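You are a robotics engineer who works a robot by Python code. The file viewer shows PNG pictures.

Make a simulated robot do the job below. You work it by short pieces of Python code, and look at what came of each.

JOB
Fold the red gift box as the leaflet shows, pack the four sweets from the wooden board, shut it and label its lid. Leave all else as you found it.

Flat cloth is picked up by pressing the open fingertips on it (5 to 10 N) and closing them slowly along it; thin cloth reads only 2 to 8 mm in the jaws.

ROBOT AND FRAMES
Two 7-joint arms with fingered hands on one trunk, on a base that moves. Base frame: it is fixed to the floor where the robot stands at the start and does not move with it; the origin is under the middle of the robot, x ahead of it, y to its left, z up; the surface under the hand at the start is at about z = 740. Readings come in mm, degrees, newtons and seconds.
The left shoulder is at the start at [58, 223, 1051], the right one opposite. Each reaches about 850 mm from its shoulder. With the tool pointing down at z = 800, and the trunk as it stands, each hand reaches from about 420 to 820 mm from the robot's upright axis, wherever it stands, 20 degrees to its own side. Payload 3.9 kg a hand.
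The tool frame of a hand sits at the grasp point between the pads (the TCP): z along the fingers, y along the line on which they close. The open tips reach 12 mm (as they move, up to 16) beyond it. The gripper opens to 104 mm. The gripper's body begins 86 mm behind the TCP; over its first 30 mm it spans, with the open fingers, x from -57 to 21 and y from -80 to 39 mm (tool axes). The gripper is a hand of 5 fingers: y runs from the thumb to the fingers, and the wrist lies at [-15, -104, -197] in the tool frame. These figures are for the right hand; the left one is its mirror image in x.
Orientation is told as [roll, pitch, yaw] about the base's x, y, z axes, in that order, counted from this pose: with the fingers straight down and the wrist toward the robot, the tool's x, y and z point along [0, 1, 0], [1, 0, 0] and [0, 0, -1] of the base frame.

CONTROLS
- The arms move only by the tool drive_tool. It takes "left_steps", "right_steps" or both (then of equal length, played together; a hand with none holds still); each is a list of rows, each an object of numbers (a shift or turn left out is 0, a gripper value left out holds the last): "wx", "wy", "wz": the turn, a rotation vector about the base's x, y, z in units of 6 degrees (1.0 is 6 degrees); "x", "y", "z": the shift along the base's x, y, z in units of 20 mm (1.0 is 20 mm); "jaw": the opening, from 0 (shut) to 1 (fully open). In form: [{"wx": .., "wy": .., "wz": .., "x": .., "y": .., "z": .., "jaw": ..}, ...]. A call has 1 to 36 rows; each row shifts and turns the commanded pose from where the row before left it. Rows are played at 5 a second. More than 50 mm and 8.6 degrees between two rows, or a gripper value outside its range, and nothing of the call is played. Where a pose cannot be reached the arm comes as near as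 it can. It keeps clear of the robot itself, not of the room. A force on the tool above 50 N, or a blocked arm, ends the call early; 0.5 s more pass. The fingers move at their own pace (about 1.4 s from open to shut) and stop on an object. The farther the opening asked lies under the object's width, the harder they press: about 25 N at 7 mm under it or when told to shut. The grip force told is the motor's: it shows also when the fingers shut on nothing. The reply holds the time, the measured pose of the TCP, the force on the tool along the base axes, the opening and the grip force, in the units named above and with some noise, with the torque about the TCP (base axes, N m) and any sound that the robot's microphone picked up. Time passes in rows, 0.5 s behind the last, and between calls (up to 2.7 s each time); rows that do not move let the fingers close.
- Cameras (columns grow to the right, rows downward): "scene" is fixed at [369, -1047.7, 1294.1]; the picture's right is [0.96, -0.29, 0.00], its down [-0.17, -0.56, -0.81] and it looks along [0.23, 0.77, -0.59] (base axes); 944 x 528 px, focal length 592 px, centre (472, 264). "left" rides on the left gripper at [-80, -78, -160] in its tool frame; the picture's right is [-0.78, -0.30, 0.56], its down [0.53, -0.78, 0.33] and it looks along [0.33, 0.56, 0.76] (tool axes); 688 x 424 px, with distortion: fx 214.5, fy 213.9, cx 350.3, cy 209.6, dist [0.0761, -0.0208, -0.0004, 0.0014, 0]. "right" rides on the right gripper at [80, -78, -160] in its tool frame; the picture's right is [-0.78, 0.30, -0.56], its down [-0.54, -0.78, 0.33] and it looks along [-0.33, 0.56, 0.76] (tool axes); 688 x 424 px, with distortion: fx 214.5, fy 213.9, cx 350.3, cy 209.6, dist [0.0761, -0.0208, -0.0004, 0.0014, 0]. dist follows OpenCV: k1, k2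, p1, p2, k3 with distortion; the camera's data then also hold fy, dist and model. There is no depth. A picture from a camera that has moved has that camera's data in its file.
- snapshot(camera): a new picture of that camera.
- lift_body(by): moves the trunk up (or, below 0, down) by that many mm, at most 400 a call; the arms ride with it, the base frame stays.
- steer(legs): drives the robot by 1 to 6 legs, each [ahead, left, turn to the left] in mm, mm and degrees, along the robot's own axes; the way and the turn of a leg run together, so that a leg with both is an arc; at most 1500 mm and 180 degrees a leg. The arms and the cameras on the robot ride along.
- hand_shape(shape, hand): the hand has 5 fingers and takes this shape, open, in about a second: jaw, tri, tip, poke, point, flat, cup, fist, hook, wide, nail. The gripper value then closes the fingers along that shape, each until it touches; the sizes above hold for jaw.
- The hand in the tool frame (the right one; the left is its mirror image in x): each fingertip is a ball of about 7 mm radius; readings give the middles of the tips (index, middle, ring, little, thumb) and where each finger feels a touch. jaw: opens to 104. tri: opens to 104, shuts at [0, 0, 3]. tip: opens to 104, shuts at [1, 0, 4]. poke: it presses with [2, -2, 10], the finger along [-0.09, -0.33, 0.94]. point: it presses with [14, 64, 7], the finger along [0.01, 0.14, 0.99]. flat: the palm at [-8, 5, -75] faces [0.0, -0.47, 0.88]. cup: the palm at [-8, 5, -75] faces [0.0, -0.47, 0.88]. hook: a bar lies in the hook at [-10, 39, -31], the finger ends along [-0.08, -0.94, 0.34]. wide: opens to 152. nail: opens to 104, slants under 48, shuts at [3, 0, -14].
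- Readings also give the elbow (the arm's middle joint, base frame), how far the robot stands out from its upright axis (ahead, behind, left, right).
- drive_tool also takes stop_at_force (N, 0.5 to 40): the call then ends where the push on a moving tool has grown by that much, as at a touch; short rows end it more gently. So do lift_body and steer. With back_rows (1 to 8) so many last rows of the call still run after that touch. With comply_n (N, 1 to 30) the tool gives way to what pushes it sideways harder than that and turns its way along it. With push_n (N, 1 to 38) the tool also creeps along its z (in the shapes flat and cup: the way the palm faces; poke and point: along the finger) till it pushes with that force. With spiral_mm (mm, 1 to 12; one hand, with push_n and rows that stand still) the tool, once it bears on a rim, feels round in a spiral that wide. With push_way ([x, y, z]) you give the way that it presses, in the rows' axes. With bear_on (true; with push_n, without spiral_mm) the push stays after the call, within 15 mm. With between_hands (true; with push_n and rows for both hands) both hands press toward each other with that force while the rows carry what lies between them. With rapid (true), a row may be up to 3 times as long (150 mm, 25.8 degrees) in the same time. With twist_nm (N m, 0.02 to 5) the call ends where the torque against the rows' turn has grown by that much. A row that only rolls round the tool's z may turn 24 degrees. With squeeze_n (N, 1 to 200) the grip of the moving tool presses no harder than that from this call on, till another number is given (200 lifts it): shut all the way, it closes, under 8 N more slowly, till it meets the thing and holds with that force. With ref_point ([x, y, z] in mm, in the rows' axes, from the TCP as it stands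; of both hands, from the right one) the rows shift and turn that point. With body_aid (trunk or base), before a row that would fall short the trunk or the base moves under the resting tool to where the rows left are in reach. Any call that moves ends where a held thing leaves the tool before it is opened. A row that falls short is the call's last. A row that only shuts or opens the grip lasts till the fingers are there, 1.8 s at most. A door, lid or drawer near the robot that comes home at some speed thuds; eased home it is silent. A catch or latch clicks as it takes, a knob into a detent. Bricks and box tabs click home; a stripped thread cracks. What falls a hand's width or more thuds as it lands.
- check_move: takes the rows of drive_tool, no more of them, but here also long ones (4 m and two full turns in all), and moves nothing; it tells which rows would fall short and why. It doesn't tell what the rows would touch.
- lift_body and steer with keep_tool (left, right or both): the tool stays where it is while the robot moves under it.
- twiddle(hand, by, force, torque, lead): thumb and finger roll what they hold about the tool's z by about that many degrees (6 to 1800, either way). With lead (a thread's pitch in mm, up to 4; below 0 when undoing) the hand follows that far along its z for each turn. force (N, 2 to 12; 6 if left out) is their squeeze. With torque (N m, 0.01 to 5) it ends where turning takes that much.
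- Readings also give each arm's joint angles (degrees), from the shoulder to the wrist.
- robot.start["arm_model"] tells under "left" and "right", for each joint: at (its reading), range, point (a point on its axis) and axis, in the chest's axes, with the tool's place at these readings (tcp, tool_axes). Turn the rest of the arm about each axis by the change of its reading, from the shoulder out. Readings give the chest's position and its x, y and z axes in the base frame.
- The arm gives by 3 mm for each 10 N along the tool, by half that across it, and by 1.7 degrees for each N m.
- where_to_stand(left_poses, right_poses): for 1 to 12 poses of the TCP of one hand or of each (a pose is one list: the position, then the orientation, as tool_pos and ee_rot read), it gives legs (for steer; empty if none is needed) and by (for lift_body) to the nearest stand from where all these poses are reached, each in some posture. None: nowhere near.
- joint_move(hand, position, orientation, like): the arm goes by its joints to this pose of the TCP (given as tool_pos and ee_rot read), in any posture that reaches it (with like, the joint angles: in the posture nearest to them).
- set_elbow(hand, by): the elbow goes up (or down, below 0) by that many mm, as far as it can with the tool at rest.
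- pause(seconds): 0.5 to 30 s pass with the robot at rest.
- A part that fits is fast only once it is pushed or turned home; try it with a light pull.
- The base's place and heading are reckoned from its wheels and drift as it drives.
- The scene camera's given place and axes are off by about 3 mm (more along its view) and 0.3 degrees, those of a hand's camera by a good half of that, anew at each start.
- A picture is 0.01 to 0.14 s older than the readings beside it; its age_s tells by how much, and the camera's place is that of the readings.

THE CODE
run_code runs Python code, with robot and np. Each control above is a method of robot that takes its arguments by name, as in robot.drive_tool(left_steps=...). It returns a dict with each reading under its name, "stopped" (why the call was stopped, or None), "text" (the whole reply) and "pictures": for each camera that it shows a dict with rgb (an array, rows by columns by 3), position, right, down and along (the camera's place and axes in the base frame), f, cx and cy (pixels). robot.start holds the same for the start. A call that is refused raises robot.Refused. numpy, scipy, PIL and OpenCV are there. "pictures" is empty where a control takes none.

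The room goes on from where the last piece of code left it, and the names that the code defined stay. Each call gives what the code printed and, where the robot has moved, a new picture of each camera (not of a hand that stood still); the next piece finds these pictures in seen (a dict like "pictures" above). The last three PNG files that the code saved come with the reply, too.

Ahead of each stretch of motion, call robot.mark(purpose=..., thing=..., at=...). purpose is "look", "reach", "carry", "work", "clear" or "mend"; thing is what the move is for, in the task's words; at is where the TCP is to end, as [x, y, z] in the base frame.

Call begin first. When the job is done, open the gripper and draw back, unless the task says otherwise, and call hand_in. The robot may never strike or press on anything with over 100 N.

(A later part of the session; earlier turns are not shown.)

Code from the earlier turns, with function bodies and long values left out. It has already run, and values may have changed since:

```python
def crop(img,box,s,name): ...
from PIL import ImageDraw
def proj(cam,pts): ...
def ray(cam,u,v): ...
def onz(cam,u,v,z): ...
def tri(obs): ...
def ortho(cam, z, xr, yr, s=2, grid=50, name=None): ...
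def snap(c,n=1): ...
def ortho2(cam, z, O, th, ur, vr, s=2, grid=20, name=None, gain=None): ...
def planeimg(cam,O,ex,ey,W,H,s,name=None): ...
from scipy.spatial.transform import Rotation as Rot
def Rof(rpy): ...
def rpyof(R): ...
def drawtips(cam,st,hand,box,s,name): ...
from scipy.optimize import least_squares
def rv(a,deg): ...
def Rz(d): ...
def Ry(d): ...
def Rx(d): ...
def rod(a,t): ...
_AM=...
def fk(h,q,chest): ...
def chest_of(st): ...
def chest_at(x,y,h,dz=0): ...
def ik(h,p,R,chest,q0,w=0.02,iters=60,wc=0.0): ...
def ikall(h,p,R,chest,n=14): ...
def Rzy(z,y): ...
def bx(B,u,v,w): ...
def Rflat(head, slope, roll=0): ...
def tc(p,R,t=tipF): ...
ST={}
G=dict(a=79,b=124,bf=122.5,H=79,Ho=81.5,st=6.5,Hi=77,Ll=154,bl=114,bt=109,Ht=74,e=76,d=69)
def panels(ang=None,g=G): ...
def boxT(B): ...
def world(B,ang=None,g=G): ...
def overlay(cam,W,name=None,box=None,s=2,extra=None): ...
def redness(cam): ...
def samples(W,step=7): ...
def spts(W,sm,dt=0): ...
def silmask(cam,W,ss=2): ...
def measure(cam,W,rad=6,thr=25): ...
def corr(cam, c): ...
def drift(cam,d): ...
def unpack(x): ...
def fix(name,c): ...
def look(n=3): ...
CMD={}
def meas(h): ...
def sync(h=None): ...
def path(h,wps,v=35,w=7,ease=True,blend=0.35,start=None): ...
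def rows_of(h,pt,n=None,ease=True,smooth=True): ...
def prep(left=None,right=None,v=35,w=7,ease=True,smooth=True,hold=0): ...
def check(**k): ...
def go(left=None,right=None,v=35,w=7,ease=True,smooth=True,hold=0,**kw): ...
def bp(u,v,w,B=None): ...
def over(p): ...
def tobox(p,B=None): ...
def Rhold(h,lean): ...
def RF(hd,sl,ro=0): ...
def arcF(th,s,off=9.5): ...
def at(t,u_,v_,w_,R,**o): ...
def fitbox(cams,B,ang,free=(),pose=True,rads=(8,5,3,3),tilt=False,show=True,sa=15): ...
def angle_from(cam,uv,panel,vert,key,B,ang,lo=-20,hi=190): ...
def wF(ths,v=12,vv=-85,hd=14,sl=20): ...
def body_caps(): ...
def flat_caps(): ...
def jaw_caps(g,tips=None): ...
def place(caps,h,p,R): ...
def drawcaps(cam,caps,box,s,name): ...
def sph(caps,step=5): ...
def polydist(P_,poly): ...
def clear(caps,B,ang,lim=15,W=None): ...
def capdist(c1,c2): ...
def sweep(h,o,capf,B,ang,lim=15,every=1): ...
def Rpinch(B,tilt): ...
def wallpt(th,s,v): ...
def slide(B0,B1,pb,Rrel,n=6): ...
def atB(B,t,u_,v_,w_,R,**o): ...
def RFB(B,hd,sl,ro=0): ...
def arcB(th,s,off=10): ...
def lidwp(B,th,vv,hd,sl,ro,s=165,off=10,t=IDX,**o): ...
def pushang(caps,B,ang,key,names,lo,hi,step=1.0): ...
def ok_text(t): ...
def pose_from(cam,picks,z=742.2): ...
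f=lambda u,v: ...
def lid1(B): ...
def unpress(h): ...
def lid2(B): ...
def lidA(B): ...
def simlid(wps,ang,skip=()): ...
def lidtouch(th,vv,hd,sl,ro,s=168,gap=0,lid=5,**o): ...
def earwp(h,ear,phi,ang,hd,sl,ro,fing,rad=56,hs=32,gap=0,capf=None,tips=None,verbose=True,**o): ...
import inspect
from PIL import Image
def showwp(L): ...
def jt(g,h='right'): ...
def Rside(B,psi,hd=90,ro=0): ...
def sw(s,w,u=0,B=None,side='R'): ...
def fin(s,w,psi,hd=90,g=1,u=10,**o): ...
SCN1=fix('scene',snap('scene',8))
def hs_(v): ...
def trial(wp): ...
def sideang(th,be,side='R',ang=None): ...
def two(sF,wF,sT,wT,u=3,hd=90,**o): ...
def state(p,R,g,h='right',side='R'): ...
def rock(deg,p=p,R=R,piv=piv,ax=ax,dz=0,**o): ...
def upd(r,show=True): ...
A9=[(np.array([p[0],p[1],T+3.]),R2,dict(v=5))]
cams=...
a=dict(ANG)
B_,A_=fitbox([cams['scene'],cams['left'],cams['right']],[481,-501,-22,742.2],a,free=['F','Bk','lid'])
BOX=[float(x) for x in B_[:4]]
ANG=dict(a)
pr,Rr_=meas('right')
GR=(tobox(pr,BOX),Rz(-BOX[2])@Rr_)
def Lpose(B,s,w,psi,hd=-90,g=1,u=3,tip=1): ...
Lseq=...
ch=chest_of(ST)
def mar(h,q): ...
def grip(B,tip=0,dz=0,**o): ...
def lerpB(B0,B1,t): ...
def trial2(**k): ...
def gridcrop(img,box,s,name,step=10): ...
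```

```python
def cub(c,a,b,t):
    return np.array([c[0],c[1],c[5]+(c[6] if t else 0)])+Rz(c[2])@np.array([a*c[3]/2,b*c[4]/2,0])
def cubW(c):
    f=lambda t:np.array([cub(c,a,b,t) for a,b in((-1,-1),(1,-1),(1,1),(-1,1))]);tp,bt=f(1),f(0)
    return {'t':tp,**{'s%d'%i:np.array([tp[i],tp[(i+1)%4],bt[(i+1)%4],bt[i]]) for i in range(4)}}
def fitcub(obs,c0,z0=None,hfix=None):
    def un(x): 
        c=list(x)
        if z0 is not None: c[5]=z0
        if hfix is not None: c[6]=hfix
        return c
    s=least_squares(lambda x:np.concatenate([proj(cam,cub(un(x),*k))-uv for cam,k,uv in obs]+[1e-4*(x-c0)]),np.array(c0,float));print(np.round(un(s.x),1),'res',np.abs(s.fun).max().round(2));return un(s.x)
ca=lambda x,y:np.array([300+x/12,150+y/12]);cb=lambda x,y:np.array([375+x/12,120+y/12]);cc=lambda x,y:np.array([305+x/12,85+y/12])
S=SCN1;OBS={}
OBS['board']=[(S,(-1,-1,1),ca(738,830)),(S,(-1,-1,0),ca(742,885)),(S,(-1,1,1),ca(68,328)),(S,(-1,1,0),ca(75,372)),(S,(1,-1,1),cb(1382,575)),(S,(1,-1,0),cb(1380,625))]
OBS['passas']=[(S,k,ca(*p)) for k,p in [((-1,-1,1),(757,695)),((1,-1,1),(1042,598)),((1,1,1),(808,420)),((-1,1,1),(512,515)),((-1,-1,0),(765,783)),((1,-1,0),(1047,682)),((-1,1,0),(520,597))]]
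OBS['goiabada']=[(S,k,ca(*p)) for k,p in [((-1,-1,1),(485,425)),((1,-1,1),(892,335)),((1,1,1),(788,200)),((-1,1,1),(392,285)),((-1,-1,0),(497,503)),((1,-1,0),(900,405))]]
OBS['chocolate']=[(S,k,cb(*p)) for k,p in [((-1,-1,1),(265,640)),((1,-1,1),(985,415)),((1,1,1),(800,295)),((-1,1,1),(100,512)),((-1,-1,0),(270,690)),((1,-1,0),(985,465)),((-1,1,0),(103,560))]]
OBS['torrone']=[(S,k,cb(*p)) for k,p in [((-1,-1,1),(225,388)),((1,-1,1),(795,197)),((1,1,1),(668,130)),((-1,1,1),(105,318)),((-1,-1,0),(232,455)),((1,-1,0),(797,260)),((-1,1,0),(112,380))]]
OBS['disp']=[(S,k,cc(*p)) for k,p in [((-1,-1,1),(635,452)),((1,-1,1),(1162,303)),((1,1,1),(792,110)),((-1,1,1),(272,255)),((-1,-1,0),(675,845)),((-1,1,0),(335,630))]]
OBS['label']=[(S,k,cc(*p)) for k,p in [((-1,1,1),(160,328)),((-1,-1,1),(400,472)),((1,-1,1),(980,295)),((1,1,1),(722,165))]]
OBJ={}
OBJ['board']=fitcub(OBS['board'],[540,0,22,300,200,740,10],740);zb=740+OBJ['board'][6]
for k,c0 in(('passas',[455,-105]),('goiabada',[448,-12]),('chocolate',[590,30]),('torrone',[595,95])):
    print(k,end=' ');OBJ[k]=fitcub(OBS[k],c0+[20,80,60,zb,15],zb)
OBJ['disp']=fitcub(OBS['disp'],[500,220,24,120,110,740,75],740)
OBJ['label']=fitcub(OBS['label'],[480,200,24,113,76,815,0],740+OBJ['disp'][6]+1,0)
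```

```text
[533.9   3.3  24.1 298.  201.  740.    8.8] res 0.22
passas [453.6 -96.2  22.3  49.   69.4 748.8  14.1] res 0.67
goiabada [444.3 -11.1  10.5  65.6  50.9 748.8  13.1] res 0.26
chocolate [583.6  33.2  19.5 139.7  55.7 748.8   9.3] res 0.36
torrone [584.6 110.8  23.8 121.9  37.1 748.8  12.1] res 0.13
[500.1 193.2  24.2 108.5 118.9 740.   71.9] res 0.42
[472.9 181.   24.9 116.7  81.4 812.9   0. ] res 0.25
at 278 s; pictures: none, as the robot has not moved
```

```python
def objclear(caps,lim=40,skip=()):
    P_,Rr,N=sph(caps);o={}
    for k,c in OBJ.items():
        if k in skip: continue
        q=(P_-np.array([c[0],c[1],c[5]+c[6]/2]))@Rz(c[2]);d=np.linalg.norm(np.maximum(np.abs(q)-np.array([c[3],c[4],c[6]])/2,0),axis=1)-Rr;j=d.argmin()
        if d[j]<lim: o[k]=(round(float(d[j])),N[j])
    return o
BOX0=list(BOX);B1=[505,-490,12,742.2];ANG.update(Bk=84,lid=1.5)
def leftears(ang):
    g=.08;kw=dict(capf=lambda:jaw_caps(g),tips=jt(g))
    eb=[earwp('left','eBL',phi,ang,hd,-12,0,f,rad=rad,hs=hs,v=v,jaw=g,**kw) for phi,hd,f,rad,hs,v in [(-12,-95,0,56,32,22),(20,-95,0,56,32,11),(45,-92,0,58,32,12),(70,-86,1,56,32,12),(95,-78,2,52,32,12),(120,-68,2,54,32,12),(145,-60,2,58,32,10)]]
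    a=dict(ang);a['eBL']=80
    ef=[earwp('left','eFL',phi,a,hd,-12,0,f,rad=rad,hs=hs,v=v,jaw=g,**kw) for phi,hd,f,rad,hs,v in [(-12,-86,2,46,32,22),(20,-86,2,46,32,11),(45,-88,2,50,32,12),(70,-94,1,54,32,12),(95,-104,1,54,32,12),(120,-114,1,56,32,12),(145,-120,1,60,32,10)]]
    return eb,ef
BOX=B1;ebL,efL=leftears(ANG)
for p,R,_ in ebL+efL: print([tobox(p+R@t,BOX).round().astype(int).tolist() for t in jt(.08,'left')[[0,3]]],objclear(place(jaw_caps(.08),'left',p,R)))
side=[Lpose(B1,s,w,psi,-90,g,3) for s,w,psi,g in [(190,70,45,.3),(110,70,45,.3),(60,110,55,.6),(12,136,60,1),(-34,123,58,.8),(-52,88,36,.6),(-46,50,12,.4),(-15,35,3,.1),(-15,8,3,.1)]]
pL,RL=meas('left')
poses=[(pL+[0,0,50],RL),(bp(120,120,330),Rside(B1,20,-60)),(bp(140,260,200),Rside(B1,35,-90))]+[x[:2] for x in ebL[::2]]+[(bp(0,220,30),Rside(B1,40,-80))]+[x[:2] for x in efL[::2]]+side
def longrows(h,poses):
    p0,R0=CMD[h];rows=[]
    for p,R in poses:
        d=(p-p0)/20;w=np.degrees(Rot.from_matrix(R@R0.T).as_rotvec())/6;rows.append(dict(zip(('x','y','z','wx','wy','wz'),map(float,np.r_[d,w]))));p0,R0=p,R
    return rows
print(robot.check_move(left_steps=longrows('left',poses))['text'])
BOX=BOX0
```

```text
eBL -12 off 16.0 Ip r,h [ 58. -75.] {'table': (7, 'T')}
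eBL 20 off 13.0 I r,h [ 61. -71.] {'oL': (8, 'T'), 'sL': (10, 'T'), 'table': (11, 'T')}
eBL 45 off 11.0 I r,h [ 63. -66.] {'oL': (11, 'T')}
eBL 70 off 18.0 Mp r,h [ 57. -78.] {}
eBL 95 off 20.0 M r,h [ 70. -64.] {'oL': (9, 'T')}
eBL 120 off 14.0 M r,h [ 74. -64.] {'floor': (9, 'T')}
eBL 145 off 9.0 R r,h [ 58. -32.] {'floor': (8, 'T'), 'table': (11, 'T')}
eFL -12 off 33.0 L r,h [56. 70.] {'table': (2, 'T')}
eFL 20 off 23.0 L r,h [66. 65.] {'table': (6, 'T')}
eFL 45 off 15.0 L r,h [66. 41.] {'oL': (7, 'T'), 'table': (9, 'T')}
eFL 70 off 19.0 Mp r,h [55. 78.] {}
eFL 95 off 16.0 M r,h [57. 69.] {'eBL': (-5, 'L')}
eFL 120 off 15.0 M r,h [61. 69.] {}
eFL 145 off 16.0 I r,h [45. 34.] {'eBL': (5, 'palm')}
[[109, 172, 28], [157, 177, 42]] {}
[[75, 178, 32], [123, 182, 46]] {}
[[49, 170, 34], [97, 176, 49]] {'passas': (40, 'wrist')}
[[19, 156, 36], [66, 168, 50]] {'passas': (40, 'wrist')}
[[-4, 128, 33], [42, 146, 47]] {}
[[-2, 92, 33], [40, 118, 47]] {}
[[14, 60, 32], [51, 92, 46]] {}
[[-157, 155, 22], [-109, 167, 37]] {}
[[-121, 168, 27], [-73, 180, 41]] {}
[[-90, 164, 30], [-43, 174, 44]] {}
[[-55, 158, 36], [-7, 164, 50]] {}
[[-44, 136, 37], [5, 133, 52]] {}
[[-42, 113, 38], [5, 101, 52]] {}
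[[-50, 89, 37], [-4, 73, 51]] {}
every row is in reach
left fingertips at the last pose, as now bent (base frame): [[474.0, -413.0, 751.0], [491.0, -410.0, 751.0], [507.0, -407.0, 755.0], [522.0, -405.0, 767.0], [464.0, -337.0, 748.0]]
at 278 s; pictures: scene
```

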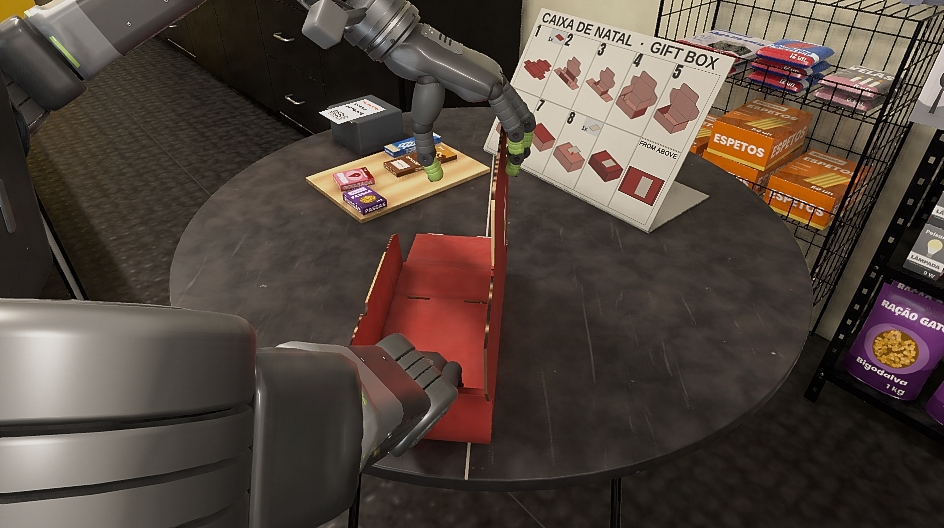

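```python
def leftears(ang,verbose=True):
    g=.3;kw=dict(capf=lambda:jaw_caps(g),tips=jt(g),verbose=verbose)
    eb=[earwp('left','eBL',phi,ang,hd,-17,0,f,rad=rad,hs=hs,v=v,jaw=g,**kw) for phi,hd,f,rad,hs,v in [(-12,-95,0,54,52,22),(20,-95,0,54,50,11),(45,-92,0,55,48,12),(70,-86,1,52,46,12),(95,-78,2,44,47,12),(120,-68,2,46,48,12),(146,-60,2,56,48,10)]]
    a=dict(ang);a['eBL']=80
    ef=[earwp('left','eFL',phi,a,hd,-17,0,f,rad=rad,hs=hs,v=v,jaw=g,**kw) for phi,hd,f,rad,hs,v in [(-12,-86,2,44,58,22),(20,-86,2,42,54,11),(45,-88,2,44,50,12),(70,-94,1,46,46,12),(95,-104,1,46,45,12),(120,-114,1,54,45,12),(146,-120,1,64,45,10)]]
    return eb,ef
BOX=B1;ebL,efL=leftears(ANG)
for p,R,_ in ebL+efL: print([tobox(p+R@t,BOX).round().astype(int).tolist() for t in jt(.3,'left')[[0,3,4]]],objclear(place(jaw_caps(.3),'left',p,R)))
BOX=BOX0
wr=[grip(BOX,0,0,n=3.5)]+[grip(lerpB(BOX,B1,t),0,0,n=3) for t in(.33,.66,1)]+[grip(B1,0,0,n=3)]
wl=[(pL+[0,0,8]+Rz(BOX[2])@[12,0,0],RL,dict(n=1,jaw=.6)),(pL+[0,0,62]+Rz(BOX[2])@[16,12,0],RL,dict(n=2.5,jaw=.6)),(bp(110,110,345,B1),Rside(B1,16,-45),dict(n=4,jaw=.5)),(bp(135,235,245,B1),Rside(B1,30,-72),dict(n=4,jaw=.35)),(bp(140,235,105,B1),Rside(B1,42,-92),dict(n=4,jaw=.3))]
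print(trial2(left=wl,right=wr))
o=prep(left=wl,right=wr)
for i in range(len(o['left'][1])):
    pr_,Rr2=o['right'][1][i],o['right'][2][i].as_matrix();hd=np.degrees(np.arctan2(*(Rr2@GR[1].T)[[1,0],0]));c_=pr_-Rz(hd)@GR[0];Bi=[c_[0],c_[1],hd,742.2]
    cp=place(jaw_caps(.5),'left',o['left'][1][i],o['left'][2][i].as_matrix());print(i,np.round(Bi[:3]),tobox(o['left'][1][i],Bi).round(),clear(cp,Bi,ANG,30),objclear(cp))
```

```text
eBL -12 off 13.0 I r,h [ 59. -71.] {'table': (10, 'T')}
eBL 20 off 10.0 I r,h [ 60. -69.] {'dL': (7, 'Mp'), 'oL': (9, 'T'), 'sL': (10, 'T'), 'iL': (10, 'T'), 'table': (11, 'T')}
eBL 45 off 9.0 I r,h [ 55. -48.] {'dL': (8, 'Rp'), 'oL': (9, 'T'), 'sL': (9, 'T'), 'iL': (12, 'T'), 'table': (12, 'T')}
eBL 70 off 16.0 I r,h [ 68. -44.] {'oL': (8, 'T'), 'table': (11, 'T')}
eBL 95 off 15.0 I r,h [ 76. -40.] {'oL': (6, 'T'), 'table': (9, 'T')}
eBL 120 off 9.0 M r,h [ 62. -43.] {'floor': (7, 'T'), 'oL': (7, 'T'), 'table': (10, 'T')}
eBL 146 off 9.0 R r,h [ 56. -48.] {'floor': (6, 'T'), 'eFL': (12, 'flange'), 'table': (9, 'T')}
eFL -12 off 28.0 L r,h [53. 71.] {'table': (11, 'T')}
eFL 20 off 20.0 L r,h [57. 63.] {'table': (10, 'T')}
eFL 45 off 13.0 L r,h [62. 59.] {'oL': (9, 'T'), 'table': (10, 'T')}
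eFL 70 off 14.0 R r,h [62. 48.] {'oL': (8, 'T'), 'table': (11, 'T')}
eFL 95 off 10.0 R r,h [63. 47.] {'eBL': (4, 'L'), 'oL': (8, 'T'), 'table': (11, 'T')}
eFL 120 off 11.0 I r,h [37. 47.] {'oL': (9, 'T'), 'table': (12, 'T')}
eFL 146 off 16.0 I r,h [49. 47.] {'floor': (8, 'T'), 'eBL': (3, 'palm'), 'oL': (12, 'T'), 'table': (11, 'T')}
[[108, 171, 48], [157, 178, 62], [116, 204, 16]] {'board': (39, 'wrist')}
[[75, 175, 50], [124, 182, 64], [83, 208, 18]] {}
[[51, 166, 50], [100, 176, 64], [58, 199, 18]] {'passas': (30, 'wrist')}
[[23, 153, 50], [70, 168, 63], [27, 186, 18]] {'board': (40, 'wrist'), 'passas': (26, 'wrist')}
[[6, 123, 47], [51, 144, 61], [5, 157, 15]] {'passas': (31, 'wrist')}
[[9, 91, 48], [50, 120, 62], [2, 124, 16]] {}
[[17, 61, 48], [53, 95, 61], [5, 93, 16]] {}
[[-154, 154, 49], [-107, 169, 63], [-151, 187, 17]] {}
[[-122, 163, 49], [-75, 178, 63], [-118, 196, 17]] {}
[[-96, 158, 48], [-48, 171, 62], [-91, 192, 16]] {}
[[-62, 151, 50], [-13, 159, 63], [-54, 184, 18]] {'passas': (33, 'wrist')}
[[-54, 131, 50], [-4, 131, 63], [-40, 162, 18]] {'board': (40, 'wrist'), 'passas': (26, 'wrist')}
[[-47, 110, 50], [2, 101, 64], [-28, 138, 18]] {}
[[-49, 85, 50], [-2, 71, 63], [-28, 111, 18]] {}
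18 rows: every row is in reach
0 [ 484. -507.  -22.] [ 47.   3. 277.] {'tuck': (-1, 'M')} {}
1 [ 484. -507.  -22.] [ 53.   2. 282.] {'tuck': (-4, 'M')} {}
2 [ 484. -506.  -22.] [ 59.   3. 296.] {'tuck': (-3, 'M')} {}
3 [ 484. -505.  -22.] [ 62.   6. 315.] {'tuck': (6, 'I')} {}
4 [ 486. -504.  -22.] [ 61.  16. 333.] {'tuck': (22, 'M')} {}
5 [ 487. -503.  -20.] [ 60.  39. 339.] {'tuck': (28, 'M')} {}
6 [ 488. -501.  -16.] [ 60.  68. 341.] {} {}
7 [ 490. -500.  -13.] [ 63.  97. 342.] {} {}
8 [ 492. -498.  -10.] [ 70. 126. 343.] {} {}
9 [ 494. -497.   -6.] [ 78. 151. 337.] {} {}
10 [ 496. -495.   -3.] [ 85. 173. 319.] {} {}
11 [ 498. -494.    1.] [ 93. 194. 298.] {} {}
12 [ 500. -493.    4.] [104. 214. 276.] {} {}
13 [ 502. -491.    8.] [118. 230. 253.] {} {}
14 [ 503. -490.   11.] [134. 234. 225.] {} {}
15 [ 505. -490.   12.] [137. 235. 192.] {} {}
16 [ 505. -490.   12.] [138. 235. 157.] {} {}
17 [ 505. -490.   12.] [139. 235. 126.] {} {}
18 [ 505. -490.   12.] [140. 235. 105.] {} {}
at 278 s; pictures: scene
```

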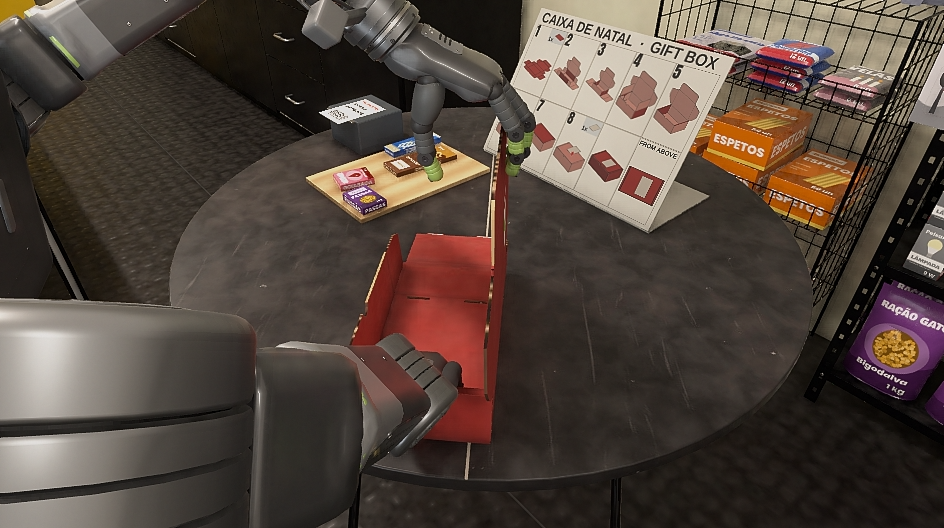

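```python
wl[0]=(pL+[0,0,6]+Rz(BOX[2])@[16,0,0],RL,dict(n=1.2,jaw=.6));wl[1]=(pL+[0,0,62]+Rz(BOX[2])@[30,12,0],RL,dict(n=2.3,jaw=.6))
robot.mark(purpose='carry',thing='red gift box',at=[float(x) for x in wr[-1][0]])
r=go(left=wl,right=wr,squeeze_n=200)
cams=look()
B_,A_=fitbox([cams['scene'],cams['left'],cams['right']],[505,-490,9,742.2],ANG,free=['F','Bk','lid'],rads=(14,8,5,3,3))
overlay(cams['scene'],world(B_,A_),'s.png');overlay(cams['left'],world(B_,A_),'l.png',box=(0,0,688,424),s=2)
```

```text
t 283.3 stopped: None
  left [593.5, -231.3, 845.8] [0.1, -42.1, -79.9] F [0.3, 0.5, -1.1] M [-0.01, 0.0, -0.02] gap 30.9 0.1 q [72, 44, -52, 42, 143, -86, -92]
  right [521.8, -606.1, 754.8] [-0.4, -3.2, 105.7] F [0.6, 0.7, 3.5] M [0.06, -0.02, -0.11] gap 5.2 25.1 q [102, 29, -115, 72, -36, 58, 93]
  > right_touch: [[8.0, 9.1, 4.2], [-9.8, 4.2, 2.6], [-26.3, 0.9, -0.8], -, [1.5, -3.3, 2.4]]
   left rows 18 off [ 0.4 -0.3 -2.2] 0.2
   right rows 18 off [-0.1  2.9  0.9] 0.3
fit [ 518.6 -484.1    2.3  742.2    0.     0. ] {'F': 84.8, 'Bk': 86.7, 'lid': 3.1} n [217, 177, 124] res 0.65
s.png box (337, 62, 625, 456) scale 2.792
l.png box (0, 0, 688, 424) scale 2
at 283 s; pictures: scene, right, left, s.png, l.png
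```

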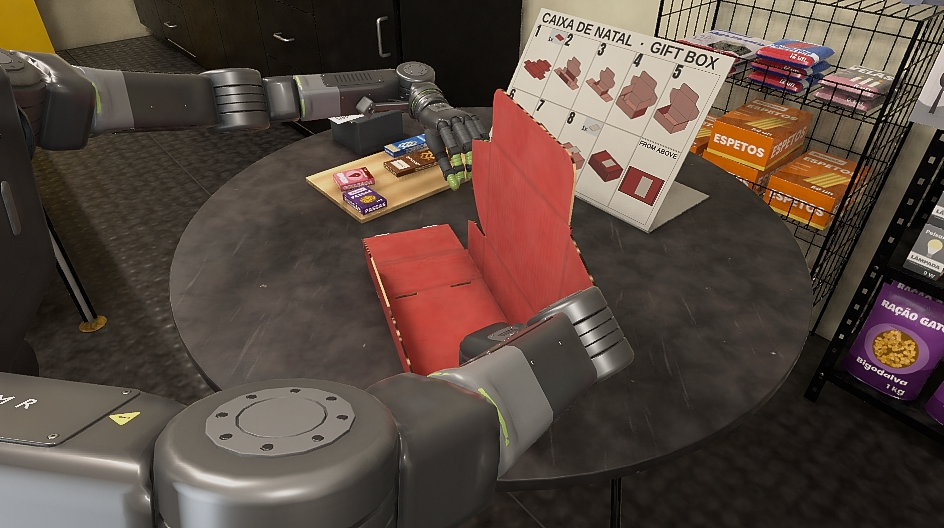

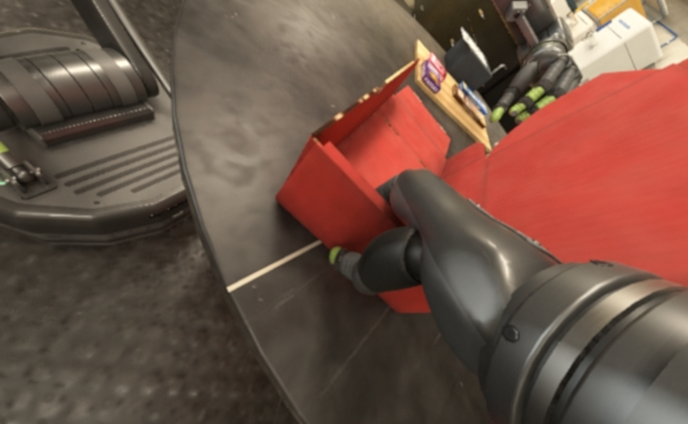

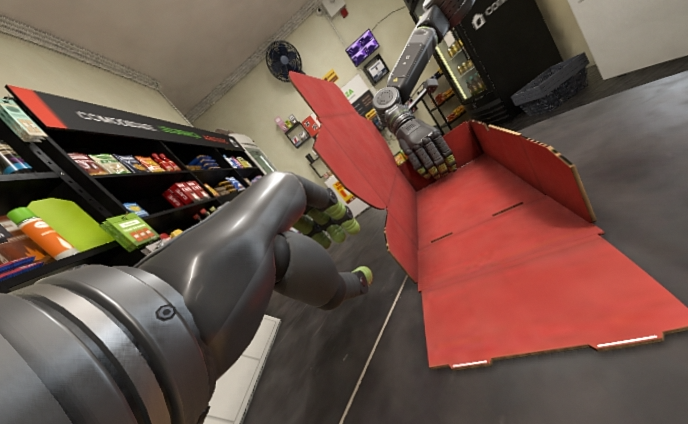

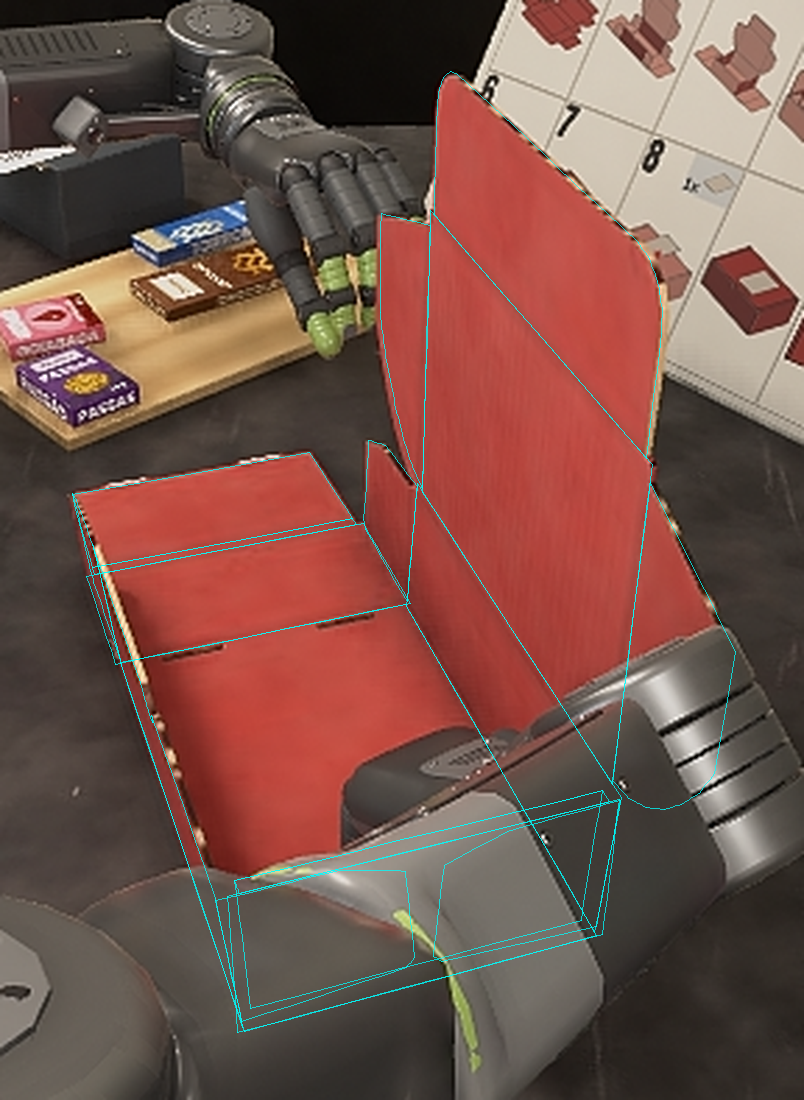

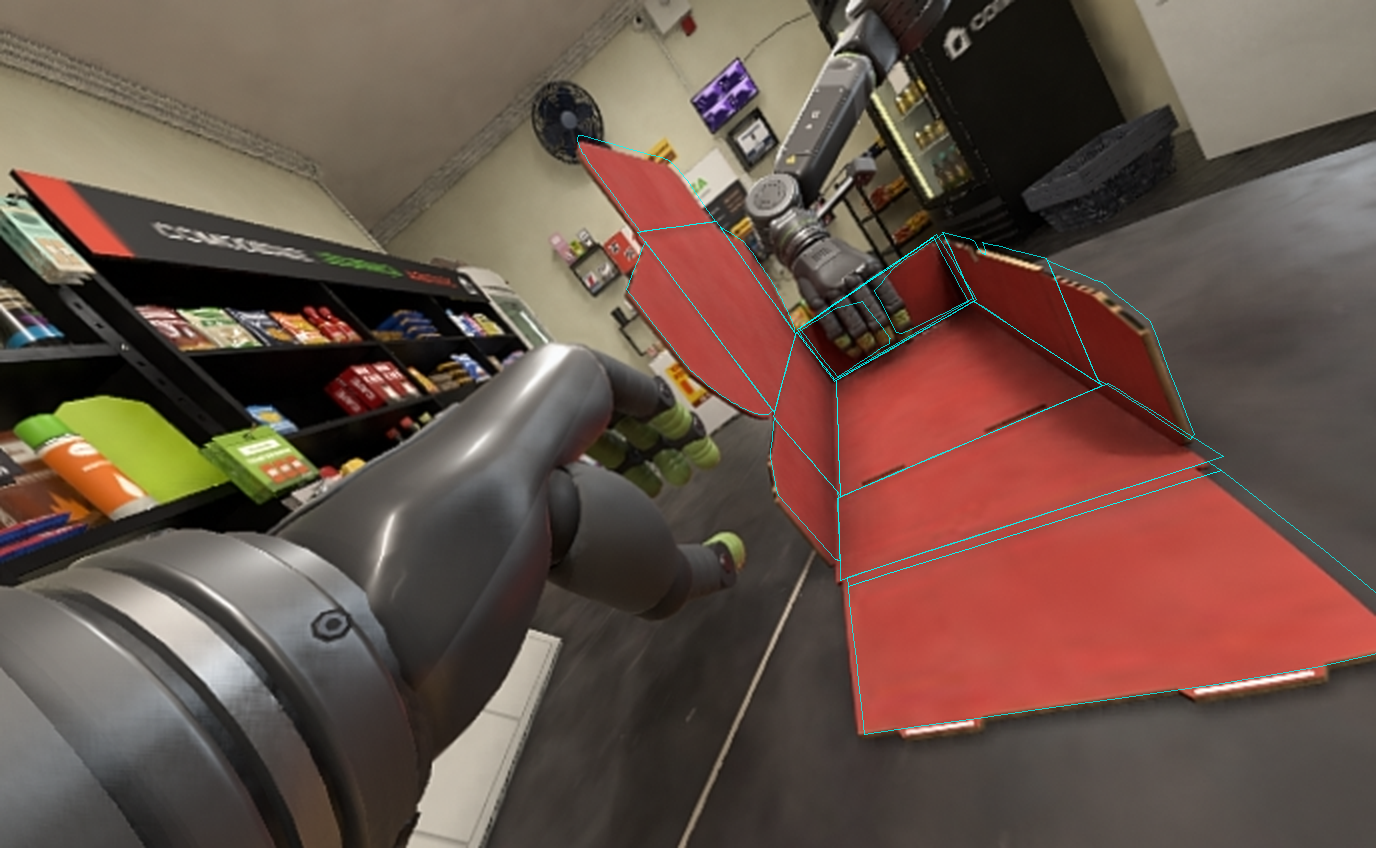

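```python
BOX=[float(x) for x in B_[:4]];ANG.update(F=84.8,Bk=86.5,lid=2.5)
def leftears(ang,verbose=True):
    g=.3;kw=dict(capf=lambda:jaw_caps(g),tips=jt(g),verbose=verbose)
    eb=[earwp('left','eBL',phi,ang,hd,-17,0,f,rad=rad,hs=hs,v=v,jaw=g,**kw) for phi,hd,f,rad,hs,v in [(-14,-80,0,54,53,22),(20,-82,0,54,51,11),(45,-82,0,54,50,12),(70,-80,1,50,49,12),(95,-74,2,42,50,12),(120,-66,2,46,50,12),(146,-60,2,56,50,10)]]
    a=dict(ang);a['eBL']=80
    ef=[earwp('left','eFL',phi,a,hd,-17,0,f,rad=rad,hs=hs,v=v,jaw=g,**kw) for phi,hd,f,rad,hs,v in [(-12,-86,2,44,59,22),(20,-86,2,42,55,11),(45,-88,2,44,51,12),(70,-94,1,44,48,12),(95,-102,1,43,47,12),(120,-110,1,52,47,12),(146,-116,1,64,47,10)]]
    return eb,ef
ebL,efL=leftears(ANG)
for p,R,_ in ebL+efL: print([tobox(p+R@t,BOX).round().astype(int).tolist() for t in jt(.3,'left')[[0,3,4]]],objclear(place(jaw_caps(.3),'left',p,R)))
side=[Lpose(BOX,s,w,psi,-90,g,3) for s,w,psi,g in [(190,70,45,.3),(110,70,45,.3),(60,110,55,.6),(12,136,60,1),(-34,123,58,.8),(-52,88,36,.6),(-46,50,12,.4),(-15,35,3,.1),(-15,8,3,.1)]]
poses=[x[:2] for x in ebL]+[(bp(0,220,40),Rside(BOX,45,-80))]+[x[:2] for x in efL]+side
print(robot.check_move(left_steps=longrows('left',poses))['text'])
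q=np.array(ST['left_joint angles'],float);ch=chest_of(ST);print(ST['left_elbow'])
for p,R in poses: q,ep,er,pts=ik('left',p,R,ch,q,iters=100);print('   ',q.round().astype(int).tolist(),round(ep),pts[3].round(),pts[5].round())
```

```text
eBL -14 off 13.0 I r,h [ 58. -72.] {}
eBL 20 off 10.0 I r,h [ 60. -70.] {'dL': (10, 'Mp'), 'oL': (10, 'T'), 'sL': (9, 'T'), 'iL': (9, 'T')}
eBL 45 off 9.0 I r,h [ 54. -50.] {'dL': (10, 'Mp'), 'oL': (10, 'T'), 'sL': (10, 'T')}
eBL 70 off 18.0 I r,h [ 65. -48.] {'oL': (9, 'T')}
eBL 95 off 18.0 I r,h [ 74. -45.] {'oL': (7, 'T'), 'table': (10, 'T')}
eBL 120 off 10.0 M r,h [ 62. -46.] {'floor': (7, 'T'), 'oL': (7, 'T'), 'table': (10, 'T')}
eBL 146 off 9.0 R r,h [ 56. -50.] {'floor': (7, 'T'), 'eFL': (9, 'flange'), 'table': (10, 'T')}
eFL -12 off 27.0 L r,h [53. 72.] {}
eFL 20 off 20.0 L r,h [57. 64.] {'table': (12, 'T')}
eFL 45 off 13.0 L r,h [62. 60.] {'oL': (9, 'T'), 'table': (10, 'T')}
eFL 70 off 14.0 R r,h [60. 50.] {'oL': (9, 'T')}
eFL 95 off 9.0 M r,h [45. 70.] {'eBL': (4, 'L'), 'oL': (9, 'T'), 'table': (12, 'T')}
eFL 120 off 12.0 I r,h [35. 49.] {'oL': (9, 'T')}
eFL 146 off 18.0 I r,h [49. 49.] {'floor': (9, 'T'), 'eBL': (7, 'palm'), 'oL': (12, 'T')}
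[[107, 170, 51], [153, 190, 64], [107, 204, 19]] {}
[[72, 175, 51], [119, 193, 64], [74, 209, 19]] {}
[[50, 165, 51], [96, 183, 65], [51, 199, 19]] {}
[[24, 152, 51], [69, 172, 64], [24, 186, 19]] {'passas': (30, 'wrist')}
[[7, 124, 48], [50, 148, 62], [3, 158, 16]] {'board': (39, 'wrist'), 'passas': (25, 'wrist')}
[[7, 91, 49], [46, 121, 62], [-1, 124, 17]] {'passas': (33, 'wrist')}
[[15, 61, 48], [51, 95, 62], [3, 93, 16]] {}
[[-152, 154, 51], [-105, 169, 65], [-149, 188, 19]] {}
[[-121, 163, 50], [-73, 178, 64], [-117, 196, 18]] {'passas': (34, 'wrist')}
[[-94, 158, 49], [-46, 171, 62], [-90, 192, 17]] {'board': (39, 'wrist'), 'passas': (25, 'wrist')}
[[-63, 150, 51], [-14, 159, 64], [-55, 183, 19]] {'passas': (27, 'wrist')}
[[-56, 130, 50], [-6, 131, 64], [-43, 161, 18]] {'passas': (32, 'wrist')}
[[-48, 111, 51], [2, 106, 64], [-31, 140, 19]] {}
[[-47, 85, 51], [1, 75, 64], [-27, 113, 19]] {}
every row is in reach
left fingertips at the last pose, as now bent (base frame): [[501.0, -387.0, 750.0], [518.0, -388.0, 750.0], [534.0, -387.0, 754.0], [549.0, -387.0, 766.0], [505.0, -342.0, 748.0]]
[269.1, -75.1, 948.1]
    [69, 31, -47, 30, 138, -84, -100] 0 [ 299. -132.  912.] [590. -79. 845.]
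    [61, 37, -41, 45, 136, -81, -95] 0 [ 265. -102.  891.] [563. -74. 845.]
    [54, 39, -36, 57, 134, -77, -91] 0 [239. -89. 874.] [541. -85. 846.]
    [46, 42, -32, 70, 132, -70, -87] 0 [206. -74. 858.] [ 507. -100.  846.]
    [37, 44, -28, 84, 128, -57, -81] 0 [172. -67. 842.] [ 467. -133.  843.]
    [32, 44, -28, 94, 121, -42, -74] 0 [155. -68. 831.] [ 438. -175.  843.]
    [33, 43, -33, 99, 111, -30, -64] 0 [157. -73. 827.] [ 425. -215.  843.]
    [39, 45, -21, 72, 130, -77, -86] 0 [176. -60. 852.] [479. -53. 849.]
    [9, 54, -10, 105, 134, -66, -86] 0 [ 64. -23. 855.] [ 356. -103.  846.]
    [16, 50, -11, 98, 131, -71, -84] 0 [ 89. -36. 841.] [387. -93. 845.]
    [24, 46, -14, 91, 128, -76, -83] 0 [122. -54. 831.] [422. -97. 843.]
    [36, 40, -20, 79, 126, -85, -84] 0 [176. -80. 831.] [ 477. -105.  845.]
    [45, 35, -25, 70, 124, -93, -86] 0 [ 216. -105.  836.] [ 517. -132.  845.]
    [53, 30, -30, 60, 123, -100, -89] 0 [ 255. -133.  850.] [ 557. -160.  846.]
    [58, 25, -35, 53, 123, -104, -92] 0 [ 280. -158.  861.] [ 580. -197.  846.]
    [56, 46, -25, 41, 129, -107, -97] 0 [227. -58. 900.] [504.  61. 865.]
    [48, 44, -23, 60, 130, -94, -89] 0 [207. -65. 871.] [507. -19. 865.]
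    [44, 39, -18, 64, 134, -91, -86] 0 [207. -86. 847.] [508. -55. 852.]
    [42, 34, -15, 67, 133, -88, -85] 0 [ 207. -109.  827.] [510. -93. 838.]
    [41, 30, -16, 73, 128, -82, -82] 0 [ 211. -129.  815.] [ 512. -143.  843.]
    [48, 35, -26, 82, 112, -77, -69] 0 [ 227. -107.  844.] [ 513. -179.  910.]
    [58, 37, -40, 88, 95, -79, -55] 0 [ 257. -101.  882.] [ 516. -236.  962.]
    [62, 38, -45, 88, 90, -82, -51] 0 [265. -98. 896.] [ 516. -249.  973.]
    [60, 38, -46, 87, 90, -79, -54] 0 [259. -99. 888.] [ 516. -249.  946.]
at 283 s; pictures: scene
```

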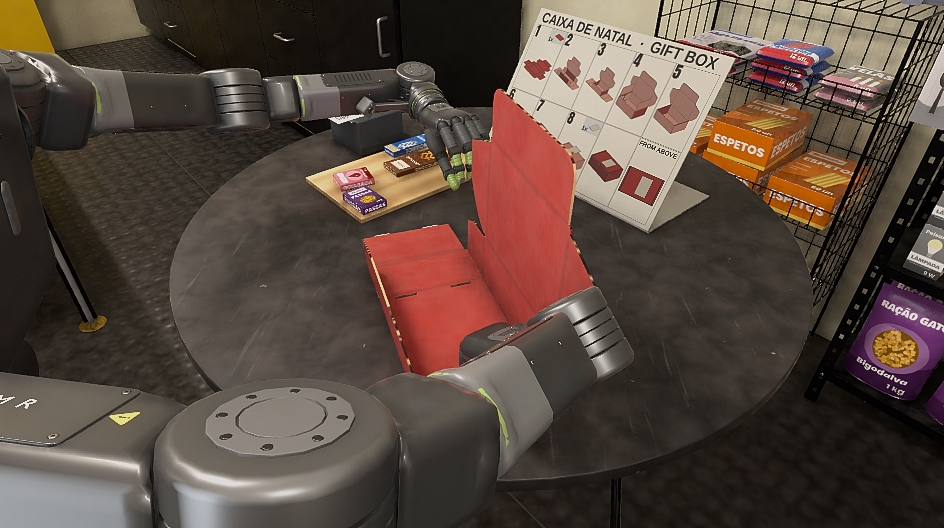

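```python
def leftears(ang,verbose=True):
    g=.3;kw=dict(capf=lambda:jaw_caps(g),tips=jt(g),verbose=verbose)
    eb=[earwp('left','eBL',phi,ang,hd,-14,0,f,rad=rad,hs=hs,v=v,jaw=g,**kw) for phi,hd,f,rad,hs,v in [(-14,-80,0,54,50,22),(20,-82,0,54,48,11),(45,-82,0,54,48,12),(70,-80,1,48,48,12),(95,-74,2,40,49,12),(120,-66,2,44,49,12),(147,-61,2,55,49,10)]]
    a=dict(ang);a['eBL']=80
    ef=[earwp('left','eFL',phi,a,hd,-14,0,f,rad=rad,hs=hs,v=v,jaw=g,**kw) for phi,hd,f,rad,hs,v in [(-12,-86,2,44,56,22),(20,-86,2,42,52,11),(45,-88,2,44,49,12),(70,-94,1,44,46,12),(95,-101,1,43,46,12),(120,-108,1,53,46,12),(147,-114,1,65,46,10)]]
    return eb,ef
robot.mark(purpose='work',thing='red gift box',at=[float(x) for x in meas('right')[0]])
r=upd(robot.drive_tool(right_steps=[{'x':0}]*3,push_n=24,push_way=[0,0,-1],bear_on=True));sync('right')
cams=look();B_,A_=fitbox([cams['scene'],cams['left'],cams['right']],BOX,ANG,free=['F','Bk','lid']);BOX=[float(x) for x in B_[:4]]
ebL,efL=leftears(ANG,False)
wl=[(ebL[0][0]+Rz(BOX[2])@[8,22,14],ebL[0][1],dict(v=26))]+ebL
print(trial2(left=wl));o=prep(left=wl);sweep('left',o,jaw_caps,BOX,ANG,lim=9,every=2)
```

```text
t 284.3 stopped: None
  left [591.7, -231.3, 845.5] [0.1, -42.1, -79.9] F [0.2, 0.2, 0.0] M [0.0, 0.02, 0.02] gap 30.9 0.2 q [72, 43, -52, 42, 143, -86, -92]
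  right [522.3, -605.9, 754.8] [-0.5, -3.7, 105.7] F [0.3, -0.7, 22.0] M [0.19, 0.21, -0.1] gap 5.1 24.9 q [101, 29, -114, 71, -36, 58, 93]
  > left_mean force: [-0.02, 0.08, 0.13]
  > right_mean force: [-0.6, -1.39, 16.21]
  > right_touch: [[10.5, 9.8, 8.1], [-8.8, 4.1, 3.5], [-25.6, 0.2, -1.0], -, [4.3, -3.1, 1.8]]
fit [ 518.5 -483.3    2.6  742.2    0.     0. ] {'F': 90.3, 'Bk': 84.8, 'lid': 5.7} n [210, 180, 87] res 0.71
22 rows: every row is in reach
0 [86, 249, 105] {}
2 [102, 230, 77] {}
4 [112, 203, 45] {}
6 [97, 192, 35] {'eBL': (0, 'I')}
8 [76, 194, 35] {'eBL': (-3, 'M'), 'sL': (8, 'T'), 'iL': (8, 'T')}
10 [55, 186, 36] {'eBL': (-8, 'R'), 'dL': (9, 'Mp')}
12 [35, 174, 37] {'eBL': (-5, 'L')}
14 [19, 158, 36] {'oL': (9, 'T')}
16 [9, 138, 35] {'oL': (8, 'T')}
18 [7, 116, 35] {'floor': (9, 'T'), 'oL': (8, 'T')}
20 [9, 96, 35] {'floor': (7, 'T')}
22 [12, 82, 35] {'floor': (7, 'T')}
at 284 s; pictures: scene
```

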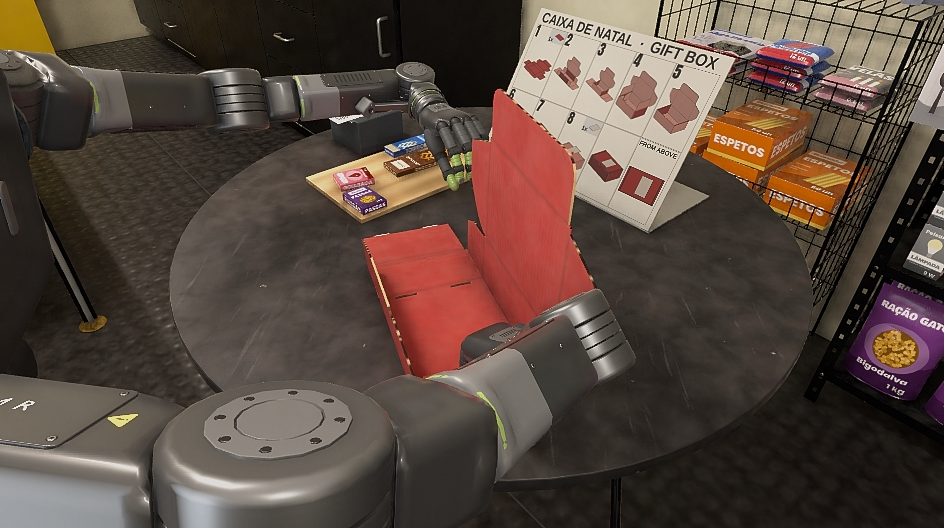

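```python
robot.mark(purpose='work',thing='back left ear of the red gift box',at=[float(x) for x in wl[-1][0]])
r=go(left=wl,hold=1);print(ST['left_elbow'])
cams=look();a=dict(ANG);a.update(eBL=142,F=87)
B_,A_=fitbox([cams['scene'],cams['left'],cams['right']],BOX,a,free=['F','Bk','lid','eBL'])
overlay(cams['scene'],world(B_,A_),'s.png');overlay(cams['right'],world(B_,A_),'r.png',box=(260,10,560,260),s=4.5)
```

```text
t 290.0 stopped: None
  left [526.1, -402.2, 775.1] [0.1, -41.9, -58.5] F [0.0, 0.9, 0.2] M [-0.02, -0.02, 0.01] gap 31.6 0.1 q [47, 52, -55, 99, 130, -21, -73]
  right [522.5, -605.6, 754.8] [-0.4, -3.9, 105.7] F [-0.3, -1.2, 23.4] M [0.2, 0.24, -0.08] gap 5.2 25.2 q [101, 29, -114, 70, -36, 58, 92]
  > left_touch: [-, -, [33.4, 39.6, -6.6], -, -]
  > right_touch: [[10.2, 9.3, 7.6], [-8.9, 3.3, 2.0], [-25.8, 0.2, -1.3], -, [3.6, -2.6, 1.9]]
   left rows 23 off [-0.3 -0.9 -2.5] 0.2
[183.0, -41.5, 888.0]
fit [ 519.4 -484.1    2.8  742.2    0.     0. ] {'F': 84.1, 'Bk': 89.4, 'lid': -1.3, 'eBL': 151.2} n [173, 222, 95] res 0.55
s.png box (336, 62, 627, 457) scale 2.785
r.png box (260, 10, 560, 260) scale 4.5
at 290 s; pictures: scene, left, s.png, r.png
```

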